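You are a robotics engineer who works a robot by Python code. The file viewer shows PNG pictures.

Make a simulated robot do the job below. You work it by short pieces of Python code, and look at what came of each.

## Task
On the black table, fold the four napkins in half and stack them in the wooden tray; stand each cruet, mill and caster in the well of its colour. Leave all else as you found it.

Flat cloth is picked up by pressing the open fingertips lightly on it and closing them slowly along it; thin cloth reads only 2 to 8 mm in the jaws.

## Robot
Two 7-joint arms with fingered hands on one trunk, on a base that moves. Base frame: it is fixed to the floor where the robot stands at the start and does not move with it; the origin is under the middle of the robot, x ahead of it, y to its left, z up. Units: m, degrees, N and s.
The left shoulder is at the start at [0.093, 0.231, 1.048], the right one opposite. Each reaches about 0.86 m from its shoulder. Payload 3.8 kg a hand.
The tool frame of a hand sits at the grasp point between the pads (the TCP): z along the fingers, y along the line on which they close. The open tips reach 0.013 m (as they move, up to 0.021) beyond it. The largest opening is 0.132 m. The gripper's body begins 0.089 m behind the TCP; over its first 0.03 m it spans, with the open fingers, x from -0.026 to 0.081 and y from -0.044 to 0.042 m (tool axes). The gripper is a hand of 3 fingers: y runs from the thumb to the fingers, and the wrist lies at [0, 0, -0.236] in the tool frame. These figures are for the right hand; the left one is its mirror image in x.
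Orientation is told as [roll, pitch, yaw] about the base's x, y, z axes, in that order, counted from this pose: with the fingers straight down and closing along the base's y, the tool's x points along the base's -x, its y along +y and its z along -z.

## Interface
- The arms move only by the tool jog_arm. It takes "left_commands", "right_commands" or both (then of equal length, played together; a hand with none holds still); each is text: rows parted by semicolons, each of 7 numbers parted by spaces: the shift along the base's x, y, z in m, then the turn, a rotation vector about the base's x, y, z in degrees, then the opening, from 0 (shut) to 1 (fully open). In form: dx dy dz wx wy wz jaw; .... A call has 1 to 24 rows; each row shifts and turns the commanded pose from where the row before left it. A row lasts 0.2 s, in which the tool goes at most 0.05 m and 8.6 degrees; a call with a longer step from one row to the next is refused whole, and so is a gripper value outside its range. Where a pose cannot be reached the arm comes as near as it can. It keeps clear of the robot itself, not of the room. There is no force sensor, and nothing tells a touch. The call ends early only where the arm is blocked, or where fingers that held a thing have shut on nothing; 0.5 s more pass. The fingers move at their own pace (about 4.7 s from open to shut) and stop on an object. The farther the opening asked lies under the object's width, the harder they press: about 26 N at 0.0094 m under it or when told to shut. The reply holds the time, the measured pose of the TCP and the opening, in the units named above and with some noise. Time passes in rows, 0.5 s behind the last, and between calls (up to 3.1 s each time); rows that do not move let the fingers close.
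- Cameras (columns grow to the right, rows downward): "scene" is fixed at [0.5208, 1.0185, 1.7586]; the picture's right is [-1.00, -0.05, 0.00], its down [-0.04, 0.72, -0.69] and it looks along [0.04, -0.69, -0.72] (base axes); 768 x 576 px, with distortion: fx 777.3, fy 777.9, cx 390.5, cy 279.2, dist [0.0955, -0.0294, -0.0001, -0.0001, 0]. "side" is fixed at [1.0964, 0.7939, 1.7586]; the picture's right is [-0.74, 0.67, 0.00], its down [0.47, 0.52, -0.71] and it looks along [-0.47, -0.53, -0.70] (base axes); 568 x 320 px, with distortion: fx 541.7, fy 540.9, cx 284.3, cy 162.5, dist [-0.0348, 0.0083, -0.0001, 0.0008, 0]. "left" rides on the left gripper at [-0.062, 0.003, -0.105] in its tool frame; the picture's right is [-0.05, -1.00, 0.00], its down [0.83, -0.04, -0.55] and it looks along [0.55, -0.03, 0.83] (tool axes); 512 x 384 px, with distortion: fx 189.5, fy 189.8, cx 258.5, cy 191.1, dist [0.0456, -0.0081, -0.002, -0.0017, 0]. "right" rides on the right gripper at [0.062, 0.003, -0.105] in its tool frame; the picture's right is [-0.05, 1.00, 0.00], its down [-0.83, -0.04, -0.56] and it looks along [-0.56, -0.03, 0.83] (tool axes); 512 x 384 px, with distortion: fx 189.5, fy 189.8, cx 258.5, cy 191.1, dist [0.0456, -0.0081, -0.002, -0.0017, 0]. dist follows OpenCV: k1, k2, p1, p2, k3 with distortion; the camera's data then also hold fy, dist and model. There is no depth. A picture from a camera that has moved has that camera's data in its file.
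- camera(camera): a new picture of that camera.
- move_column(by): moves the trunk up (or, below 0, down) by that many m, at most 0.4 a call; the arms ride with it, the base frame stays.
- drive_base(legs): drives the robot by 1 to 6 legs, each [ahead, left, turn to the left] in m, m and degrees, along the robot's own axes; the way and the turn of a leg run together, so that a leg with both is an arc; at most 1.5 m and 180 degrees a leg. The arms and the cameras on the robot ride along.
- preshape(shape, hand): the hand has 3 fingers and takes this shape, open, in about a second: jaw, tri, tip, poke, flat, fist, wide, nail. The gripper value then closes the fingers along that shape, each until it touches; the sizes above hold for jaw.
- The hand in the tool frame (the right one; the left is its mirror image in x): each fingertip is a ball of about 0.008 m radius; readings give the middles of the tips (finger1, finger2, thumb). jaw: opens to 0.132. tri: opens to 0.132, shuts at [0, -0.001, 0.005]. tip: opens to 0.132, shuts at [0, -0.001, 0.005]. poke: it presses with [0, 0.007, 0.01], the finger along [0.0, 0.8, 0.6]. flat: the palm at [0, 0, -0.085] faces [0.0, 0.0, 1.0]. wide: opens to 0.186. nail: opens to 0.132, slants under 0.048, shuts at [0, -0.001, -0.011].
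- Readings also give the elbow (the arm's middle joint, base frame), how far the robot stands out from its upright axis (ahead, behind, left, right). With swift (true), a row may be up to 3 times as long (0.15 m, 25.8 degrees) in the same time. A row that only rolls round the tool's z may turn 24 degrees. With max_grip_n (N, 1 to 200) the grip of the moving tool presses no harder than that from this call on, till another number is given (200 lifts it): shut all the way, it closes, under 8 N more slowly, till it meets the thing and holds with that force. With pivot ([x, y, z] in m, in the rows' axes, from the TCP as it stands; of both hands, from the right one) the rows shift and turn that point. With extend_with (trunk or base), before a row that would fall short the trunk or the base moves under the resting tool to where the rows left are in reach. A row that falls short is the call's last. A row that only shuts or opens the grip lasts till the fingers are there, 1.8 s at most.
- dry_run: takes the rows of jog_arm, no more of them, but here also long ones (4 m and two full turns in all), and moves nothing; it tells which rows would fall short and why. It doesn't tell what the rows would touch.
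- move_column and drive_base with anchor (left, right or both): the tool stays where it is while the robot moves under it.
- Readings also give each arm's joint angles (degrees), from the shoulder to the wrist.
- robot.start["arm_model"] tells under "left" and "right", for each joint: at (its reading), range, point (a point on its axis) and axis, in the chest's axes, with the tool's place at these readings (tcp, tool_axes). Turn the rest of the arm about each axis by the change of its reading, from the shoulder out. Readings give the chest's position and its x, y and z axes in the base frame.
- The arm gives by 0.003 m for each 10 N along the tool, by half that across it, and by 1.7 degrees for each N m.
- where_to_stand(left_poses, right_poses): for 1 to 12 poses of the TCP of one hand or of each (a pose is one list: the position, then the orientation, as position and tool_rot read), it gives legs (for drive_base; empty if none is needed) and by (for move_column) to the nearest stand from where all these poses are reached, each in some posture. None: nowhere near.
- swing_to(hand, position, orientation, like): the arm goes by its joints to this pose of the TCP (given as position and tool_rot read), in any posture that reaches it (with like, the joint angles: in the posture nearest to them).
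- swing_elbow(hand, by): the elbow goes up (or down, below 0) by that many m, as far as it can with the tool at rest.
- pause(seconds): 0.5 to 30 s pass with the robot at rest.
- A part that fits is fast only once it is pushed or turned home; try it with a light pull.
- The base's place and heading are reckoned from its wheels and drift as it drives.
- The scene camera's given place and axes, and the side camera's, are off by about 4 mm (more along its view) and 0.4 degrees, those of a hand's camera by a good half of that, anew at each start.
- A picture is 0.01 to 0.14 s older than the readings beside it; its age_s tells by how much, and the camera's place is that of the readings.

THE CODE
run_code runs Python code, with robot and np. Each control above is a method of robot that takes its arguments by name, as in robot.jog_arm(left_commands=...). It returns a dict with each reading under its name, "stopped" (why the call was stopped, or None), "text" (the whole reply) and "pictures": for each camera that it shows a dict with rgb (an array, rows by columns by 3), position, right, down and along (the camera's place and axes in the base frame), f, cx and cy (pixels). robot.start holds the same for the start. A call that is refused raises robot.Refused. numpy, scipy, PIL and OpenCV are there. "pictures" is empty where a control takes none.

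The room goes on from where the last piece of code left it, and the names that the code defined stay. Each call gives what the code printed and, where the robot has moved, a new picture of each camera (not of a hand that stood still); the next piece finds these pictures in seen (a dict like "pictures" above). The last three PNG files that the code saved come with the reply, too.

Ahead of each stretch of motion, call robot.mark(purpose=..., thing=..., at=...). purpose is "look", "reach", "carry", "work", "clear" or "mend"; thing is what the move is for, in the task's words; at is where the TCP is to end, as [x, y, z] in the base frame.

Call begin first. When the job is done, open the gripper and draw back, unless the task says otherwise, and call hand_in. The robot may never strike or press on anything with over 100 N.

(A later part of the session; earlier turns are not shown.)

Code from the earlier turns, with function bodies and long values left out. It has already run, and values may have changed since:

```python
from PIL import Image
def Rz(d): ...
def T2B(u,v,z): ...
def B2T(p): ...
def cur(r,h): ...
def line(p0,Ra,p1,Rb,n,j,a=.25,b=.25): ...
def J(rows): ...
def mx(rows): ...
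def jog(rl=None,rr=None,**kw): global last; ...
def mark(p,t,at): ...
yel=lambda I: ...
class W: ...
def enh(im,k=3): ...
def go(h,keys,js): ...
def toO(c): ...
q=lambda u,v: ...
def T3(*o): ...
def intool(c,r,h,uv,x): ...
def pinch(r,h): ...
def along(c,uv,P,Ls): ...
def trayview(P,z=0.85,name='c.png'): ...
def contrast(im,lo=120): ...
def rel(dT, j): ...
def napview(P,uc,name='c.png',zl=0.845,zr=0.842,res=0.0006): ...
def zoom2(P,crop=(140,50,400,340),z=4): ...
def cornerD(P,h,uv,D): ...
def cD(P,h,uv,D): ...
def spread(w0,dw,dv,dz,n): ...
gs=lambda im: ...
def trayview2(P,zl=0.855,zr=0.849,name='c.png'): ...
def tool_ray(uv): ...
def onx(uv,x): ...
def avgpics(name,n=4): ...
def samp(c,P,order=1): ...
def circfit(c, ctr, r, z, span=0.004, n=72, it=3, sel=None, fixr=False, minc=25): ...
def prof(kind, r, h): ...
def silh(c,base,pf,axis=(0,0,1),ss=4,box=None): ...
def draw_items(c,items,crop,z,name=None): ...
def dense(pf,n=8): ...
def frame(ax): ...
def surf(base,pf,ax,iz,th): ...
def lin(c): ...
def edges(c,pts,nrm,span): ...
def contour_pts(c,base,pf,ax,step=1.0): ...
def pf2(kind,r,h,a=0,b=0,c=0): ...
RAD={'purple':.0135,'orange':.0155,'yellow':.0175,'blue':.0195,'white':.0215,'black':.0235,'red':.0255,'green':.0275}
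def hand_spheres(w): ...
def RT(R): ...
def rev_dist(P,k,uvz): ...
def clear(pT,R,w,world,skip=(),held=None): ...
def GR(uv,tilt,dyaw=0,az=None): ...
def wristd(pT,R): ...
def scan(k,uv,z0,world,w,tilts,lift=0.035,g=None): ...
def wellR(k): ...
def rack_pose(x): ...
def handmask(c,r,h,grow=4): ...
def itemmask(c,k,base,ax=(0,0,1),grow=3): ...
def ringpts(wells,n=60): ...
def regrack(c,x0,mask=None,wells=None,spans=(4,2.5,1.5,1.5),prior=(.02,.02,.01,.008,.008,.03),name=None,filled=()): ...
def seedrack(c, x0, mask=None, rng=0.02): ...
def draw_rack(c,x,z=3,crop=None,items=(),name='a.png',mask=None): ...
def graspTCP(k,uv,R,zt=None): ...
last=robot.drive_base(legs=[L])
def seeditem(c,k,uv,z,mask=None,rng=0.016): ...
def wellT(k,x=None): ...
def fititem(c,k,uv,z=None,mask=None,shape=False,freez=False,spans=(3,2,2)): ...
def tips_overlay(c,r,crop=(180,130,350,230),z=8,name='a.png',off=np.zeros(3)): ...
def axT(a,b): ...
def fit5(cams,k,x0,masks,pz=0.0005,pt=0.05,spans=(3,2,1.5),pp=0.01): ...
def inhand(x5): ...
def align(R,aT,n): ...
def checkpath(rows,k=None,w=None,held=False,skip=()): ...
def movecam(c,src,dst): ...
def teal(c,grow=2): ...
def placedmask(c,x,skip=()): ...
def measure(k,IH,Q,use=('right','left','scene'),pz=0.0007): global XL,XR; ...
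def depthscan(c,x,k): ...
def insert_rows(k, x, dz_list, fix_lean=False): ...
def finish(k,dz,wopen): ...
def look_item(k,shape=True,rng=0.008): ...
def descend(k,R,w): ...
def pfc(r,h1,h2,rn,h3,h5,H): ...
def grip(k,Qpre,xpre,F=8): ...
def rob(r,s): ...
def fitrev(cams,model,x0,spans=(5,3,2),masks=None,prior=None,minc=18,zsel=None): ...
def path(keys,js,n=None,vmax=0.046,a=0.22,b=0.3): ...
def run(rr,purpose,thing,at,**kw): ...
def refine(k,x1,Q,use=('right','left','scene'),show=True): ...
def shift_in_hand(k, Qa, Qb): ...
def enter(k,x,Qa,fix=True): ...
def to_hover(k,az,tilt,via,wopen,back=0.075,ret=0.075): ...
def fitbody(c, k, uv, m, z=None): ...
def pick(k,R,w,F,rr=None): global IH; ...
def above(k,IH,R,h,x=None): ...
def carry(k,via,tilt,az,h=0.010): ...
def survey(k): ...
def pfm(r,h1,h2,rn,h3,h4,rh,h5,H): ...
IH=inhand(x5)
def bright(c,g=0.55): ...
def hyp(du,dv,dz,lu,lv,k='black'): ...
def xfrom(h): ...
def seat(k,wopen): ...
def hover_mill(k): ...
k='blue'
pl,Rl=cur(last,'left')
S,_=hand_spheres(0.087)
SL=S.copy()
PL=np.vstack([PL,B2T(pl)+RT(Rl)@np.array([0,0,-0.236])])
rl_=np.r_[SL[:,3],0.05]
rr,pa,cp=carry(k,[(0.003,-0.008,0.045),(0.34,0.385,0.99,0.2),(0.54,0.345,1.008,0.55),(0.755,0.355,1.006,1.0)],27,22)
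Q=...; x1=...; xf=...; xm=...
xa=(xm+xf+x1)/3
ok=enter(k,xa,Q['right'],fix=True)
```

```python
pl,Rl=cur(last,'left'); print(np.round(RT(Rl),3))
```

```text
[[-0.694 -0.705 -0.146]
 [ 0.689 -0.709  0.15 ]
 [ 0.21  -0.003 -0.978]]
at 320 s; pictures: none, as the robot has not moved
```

```python
p0,R0c=cur(last,'right'); p0=B2T(p0); d=-RT(R0c)[:,2]
Re=GR(0,20,az=10)
keys=[(p0+d*0.035,R0c),(p0+d*0.07,R0c),(np.array([0.68,0.27,1.035]),GR(0,24,az=17)),(np.array([0.50,0.20,1.07]),Re)]
rr=path(keys,lambda s:(0.049+(0.11-0.049)*np.clip((s-0.22)/0.6,0,1))/0.132,n=14)
rl=line(pl,Rl,T2B(0.985,0.255,1.09),Rz(48)@Rl,14,list(np.linspace(0.087/0.132,1,14)))
print(mx(rr),mx(rl),checkpath(rr))
d_=robot.dry_run(left_commands=J(rl),right_commands=J(rr)); print(d_['text'][:600])
if d_['text'].count('every row is in reach')>=1 and 'short' not in d_['text'] and mx(rr)[1]<0.05 and min(checkpath(rr).values())>0.003:
    mark('clear','blue caster',T2B(0.50,0.20,1.07)); jog(rl,rr)
```

```text
(14, np.float64(0.0375), np.float64(2.34)) (14, np.float64(0.0151), np.float64(4.54)) {'yellow': 0.0123, 'blue': 0.0056, 'green': 0.0397}
every row is in reach
left fingertips at the last pose, as now bent (base frame): [[1.286, 0.22, 1.082], [1.283, 0.197, 1.087], [1.39, 0.196, 1.086]]
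right fingertips at the last pose, as now bent (base frame): [[0.899, 0.349, 1.061], [0.899, 0.327, 1.069], [0.834, 0.338, 1.066]]
t 323.5 stopped None base [1.1022, 0.7705, -99.5] T [ 0.6576 -0.2647] chest [1.0927, 0.7247, 1.0295]
left [0.9848 0.2543 1.0893] rpy(T) [  -0.1   12.  -177.2] w 0.131 q [155.0, 87.0, -91.6, 90.6, -70.9, 103.4, 129.2]
    tips [[-0.0117, 0.0734, 0.0046], [0.0124, 0.0738, 0.0046], [-0.0009, -0.0749, 0.0043]]
right [0.4994 0.1999 1.0703] rpy(T) [  0.  -19.8   9.7] w 0.1099 q [146.5, 77.4, -72.2, 113.8, 109.0, -97.0, -27.7]
    tips [[0.0113, 0.0627, 0.0064], [-0.0116, 0.0626, 0.0054], [-0.0003, -0.0639, 0.0045]]
at 324 s; pictures: scene, right, left, side
```

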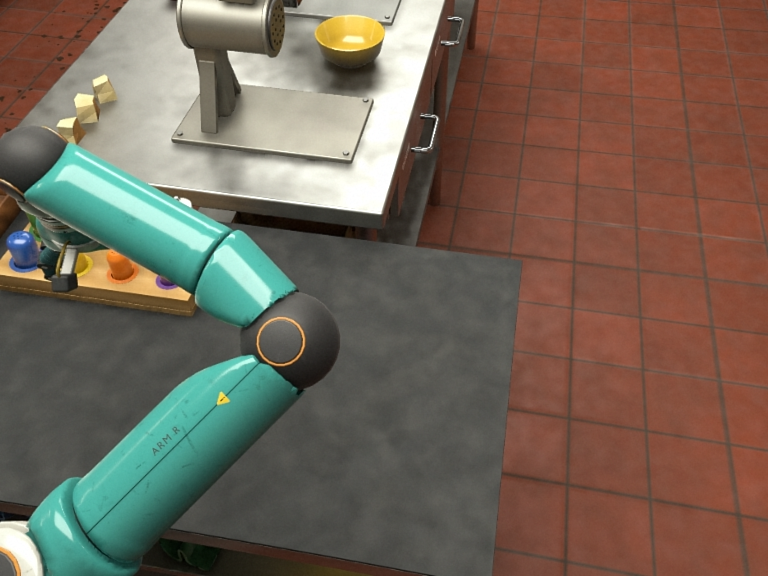

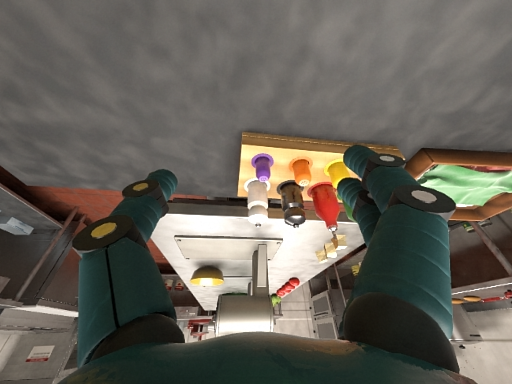

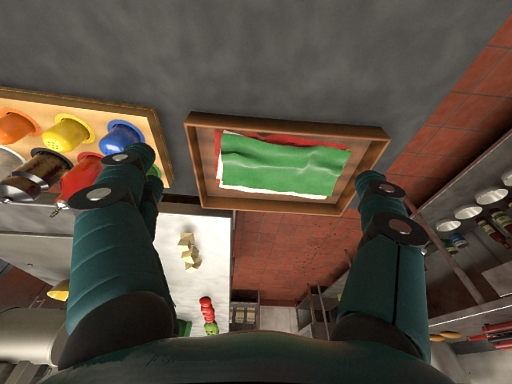

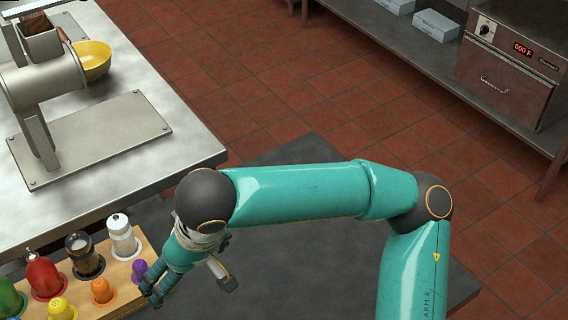

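```python
cl=avgpics('left',4); cr=avgpics('right',4); cs=avgpics('scene',2); cd=avgpics('side',2)
def crop(c,b,s): 
    im=Image.fromarray(np.clip(c['rgb'],0,255).astype(np.uint8)).crop(b); return im.resize((im.width*s,im.height*s),Image.LANCZOS)
a=crop(cl,(170,95,405,230),5).rotate(180); a.save('a.png')
b1=crop(cr,(225,120,385,250),5).rotate(180); b2=crop(cl,(0,85,180,215),5).rotate(180)
Image.fromarray(np.hstack([np.array(b2),np.array(b1)])).save('b.png')
s0=robot.start['pictures']['scene']['rgb']
Image.fromarray(np.hstack([s0,np.clip(cs['rgb'],0,255).astype(np.uint8)])).save('c.png')
```

```text
at 324 s; pictures: a.png, b.png, c.png
```

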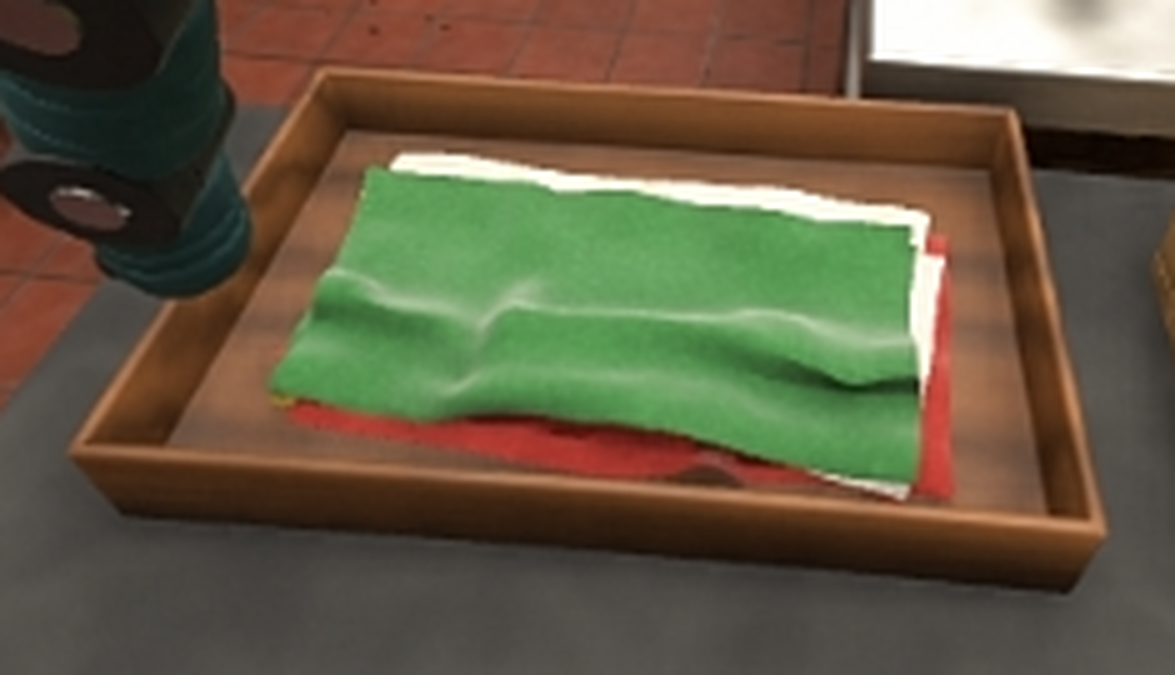

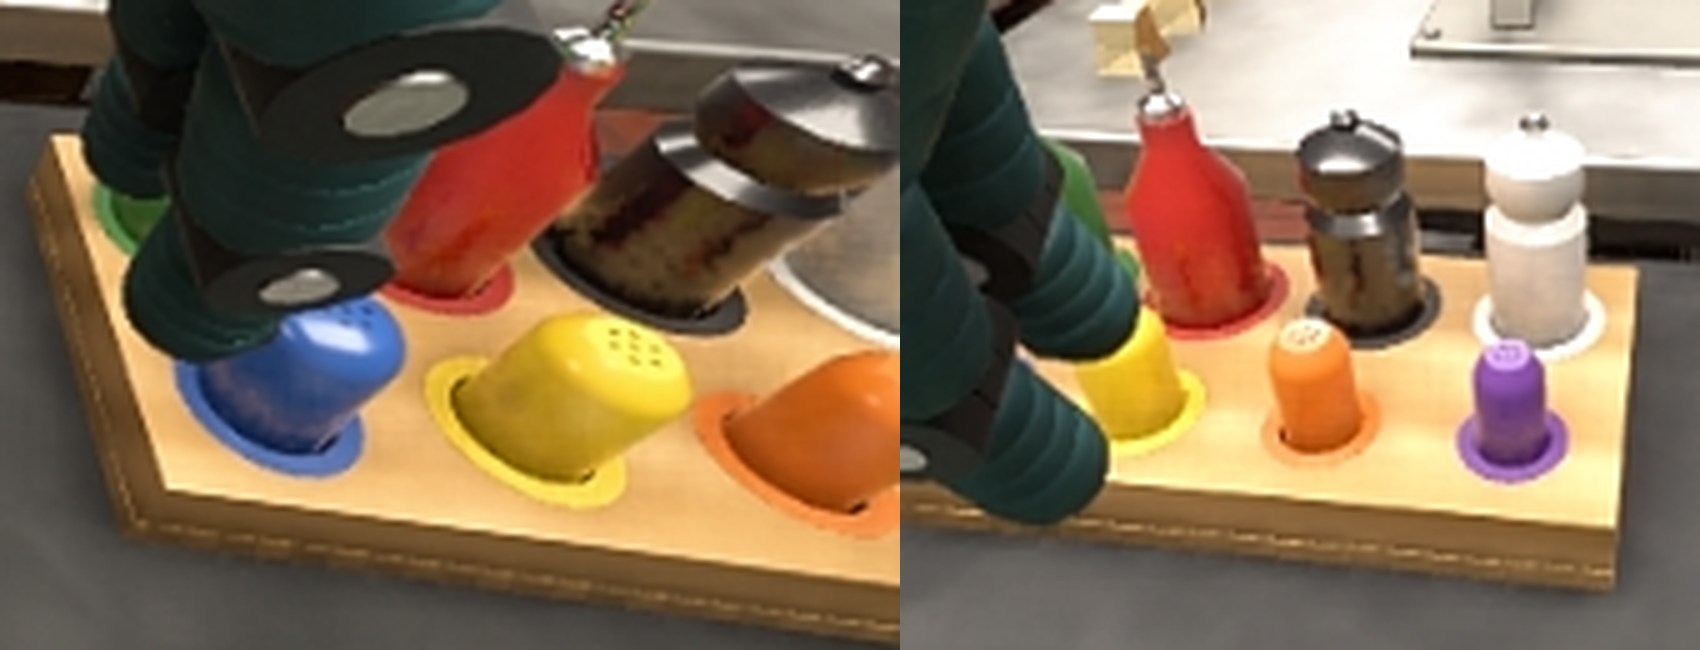

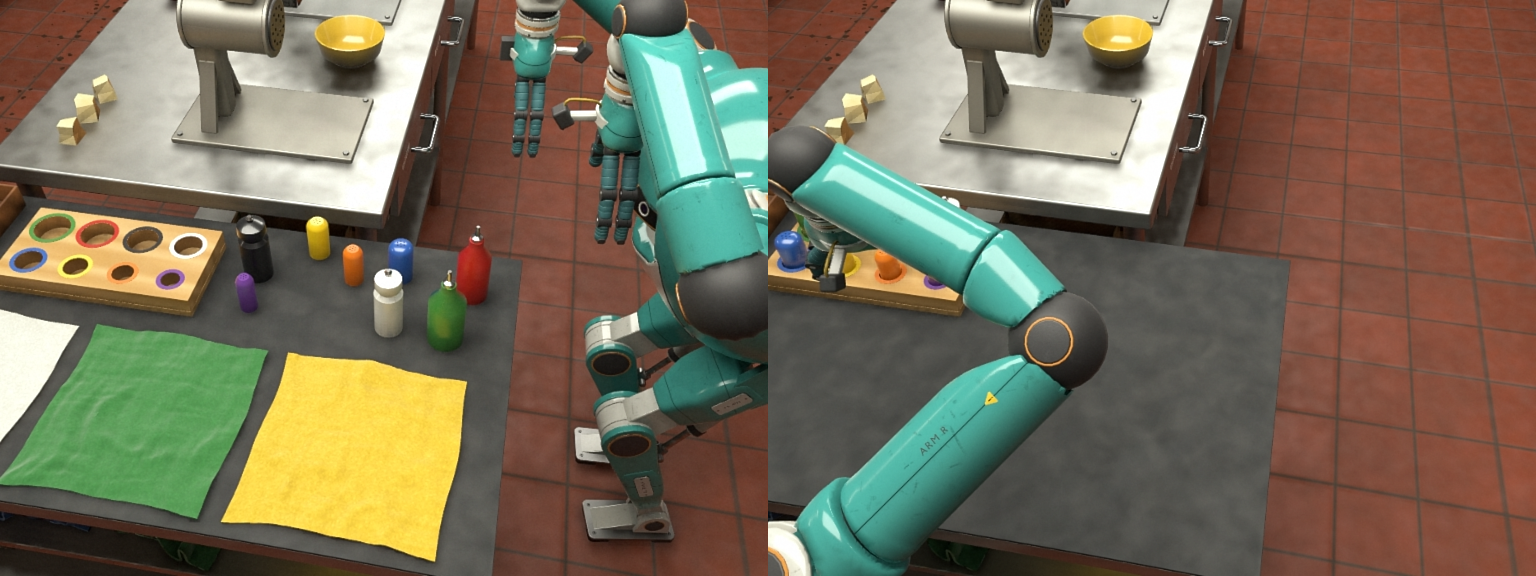

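Request:
hand_in()

```text
Handed in.
```

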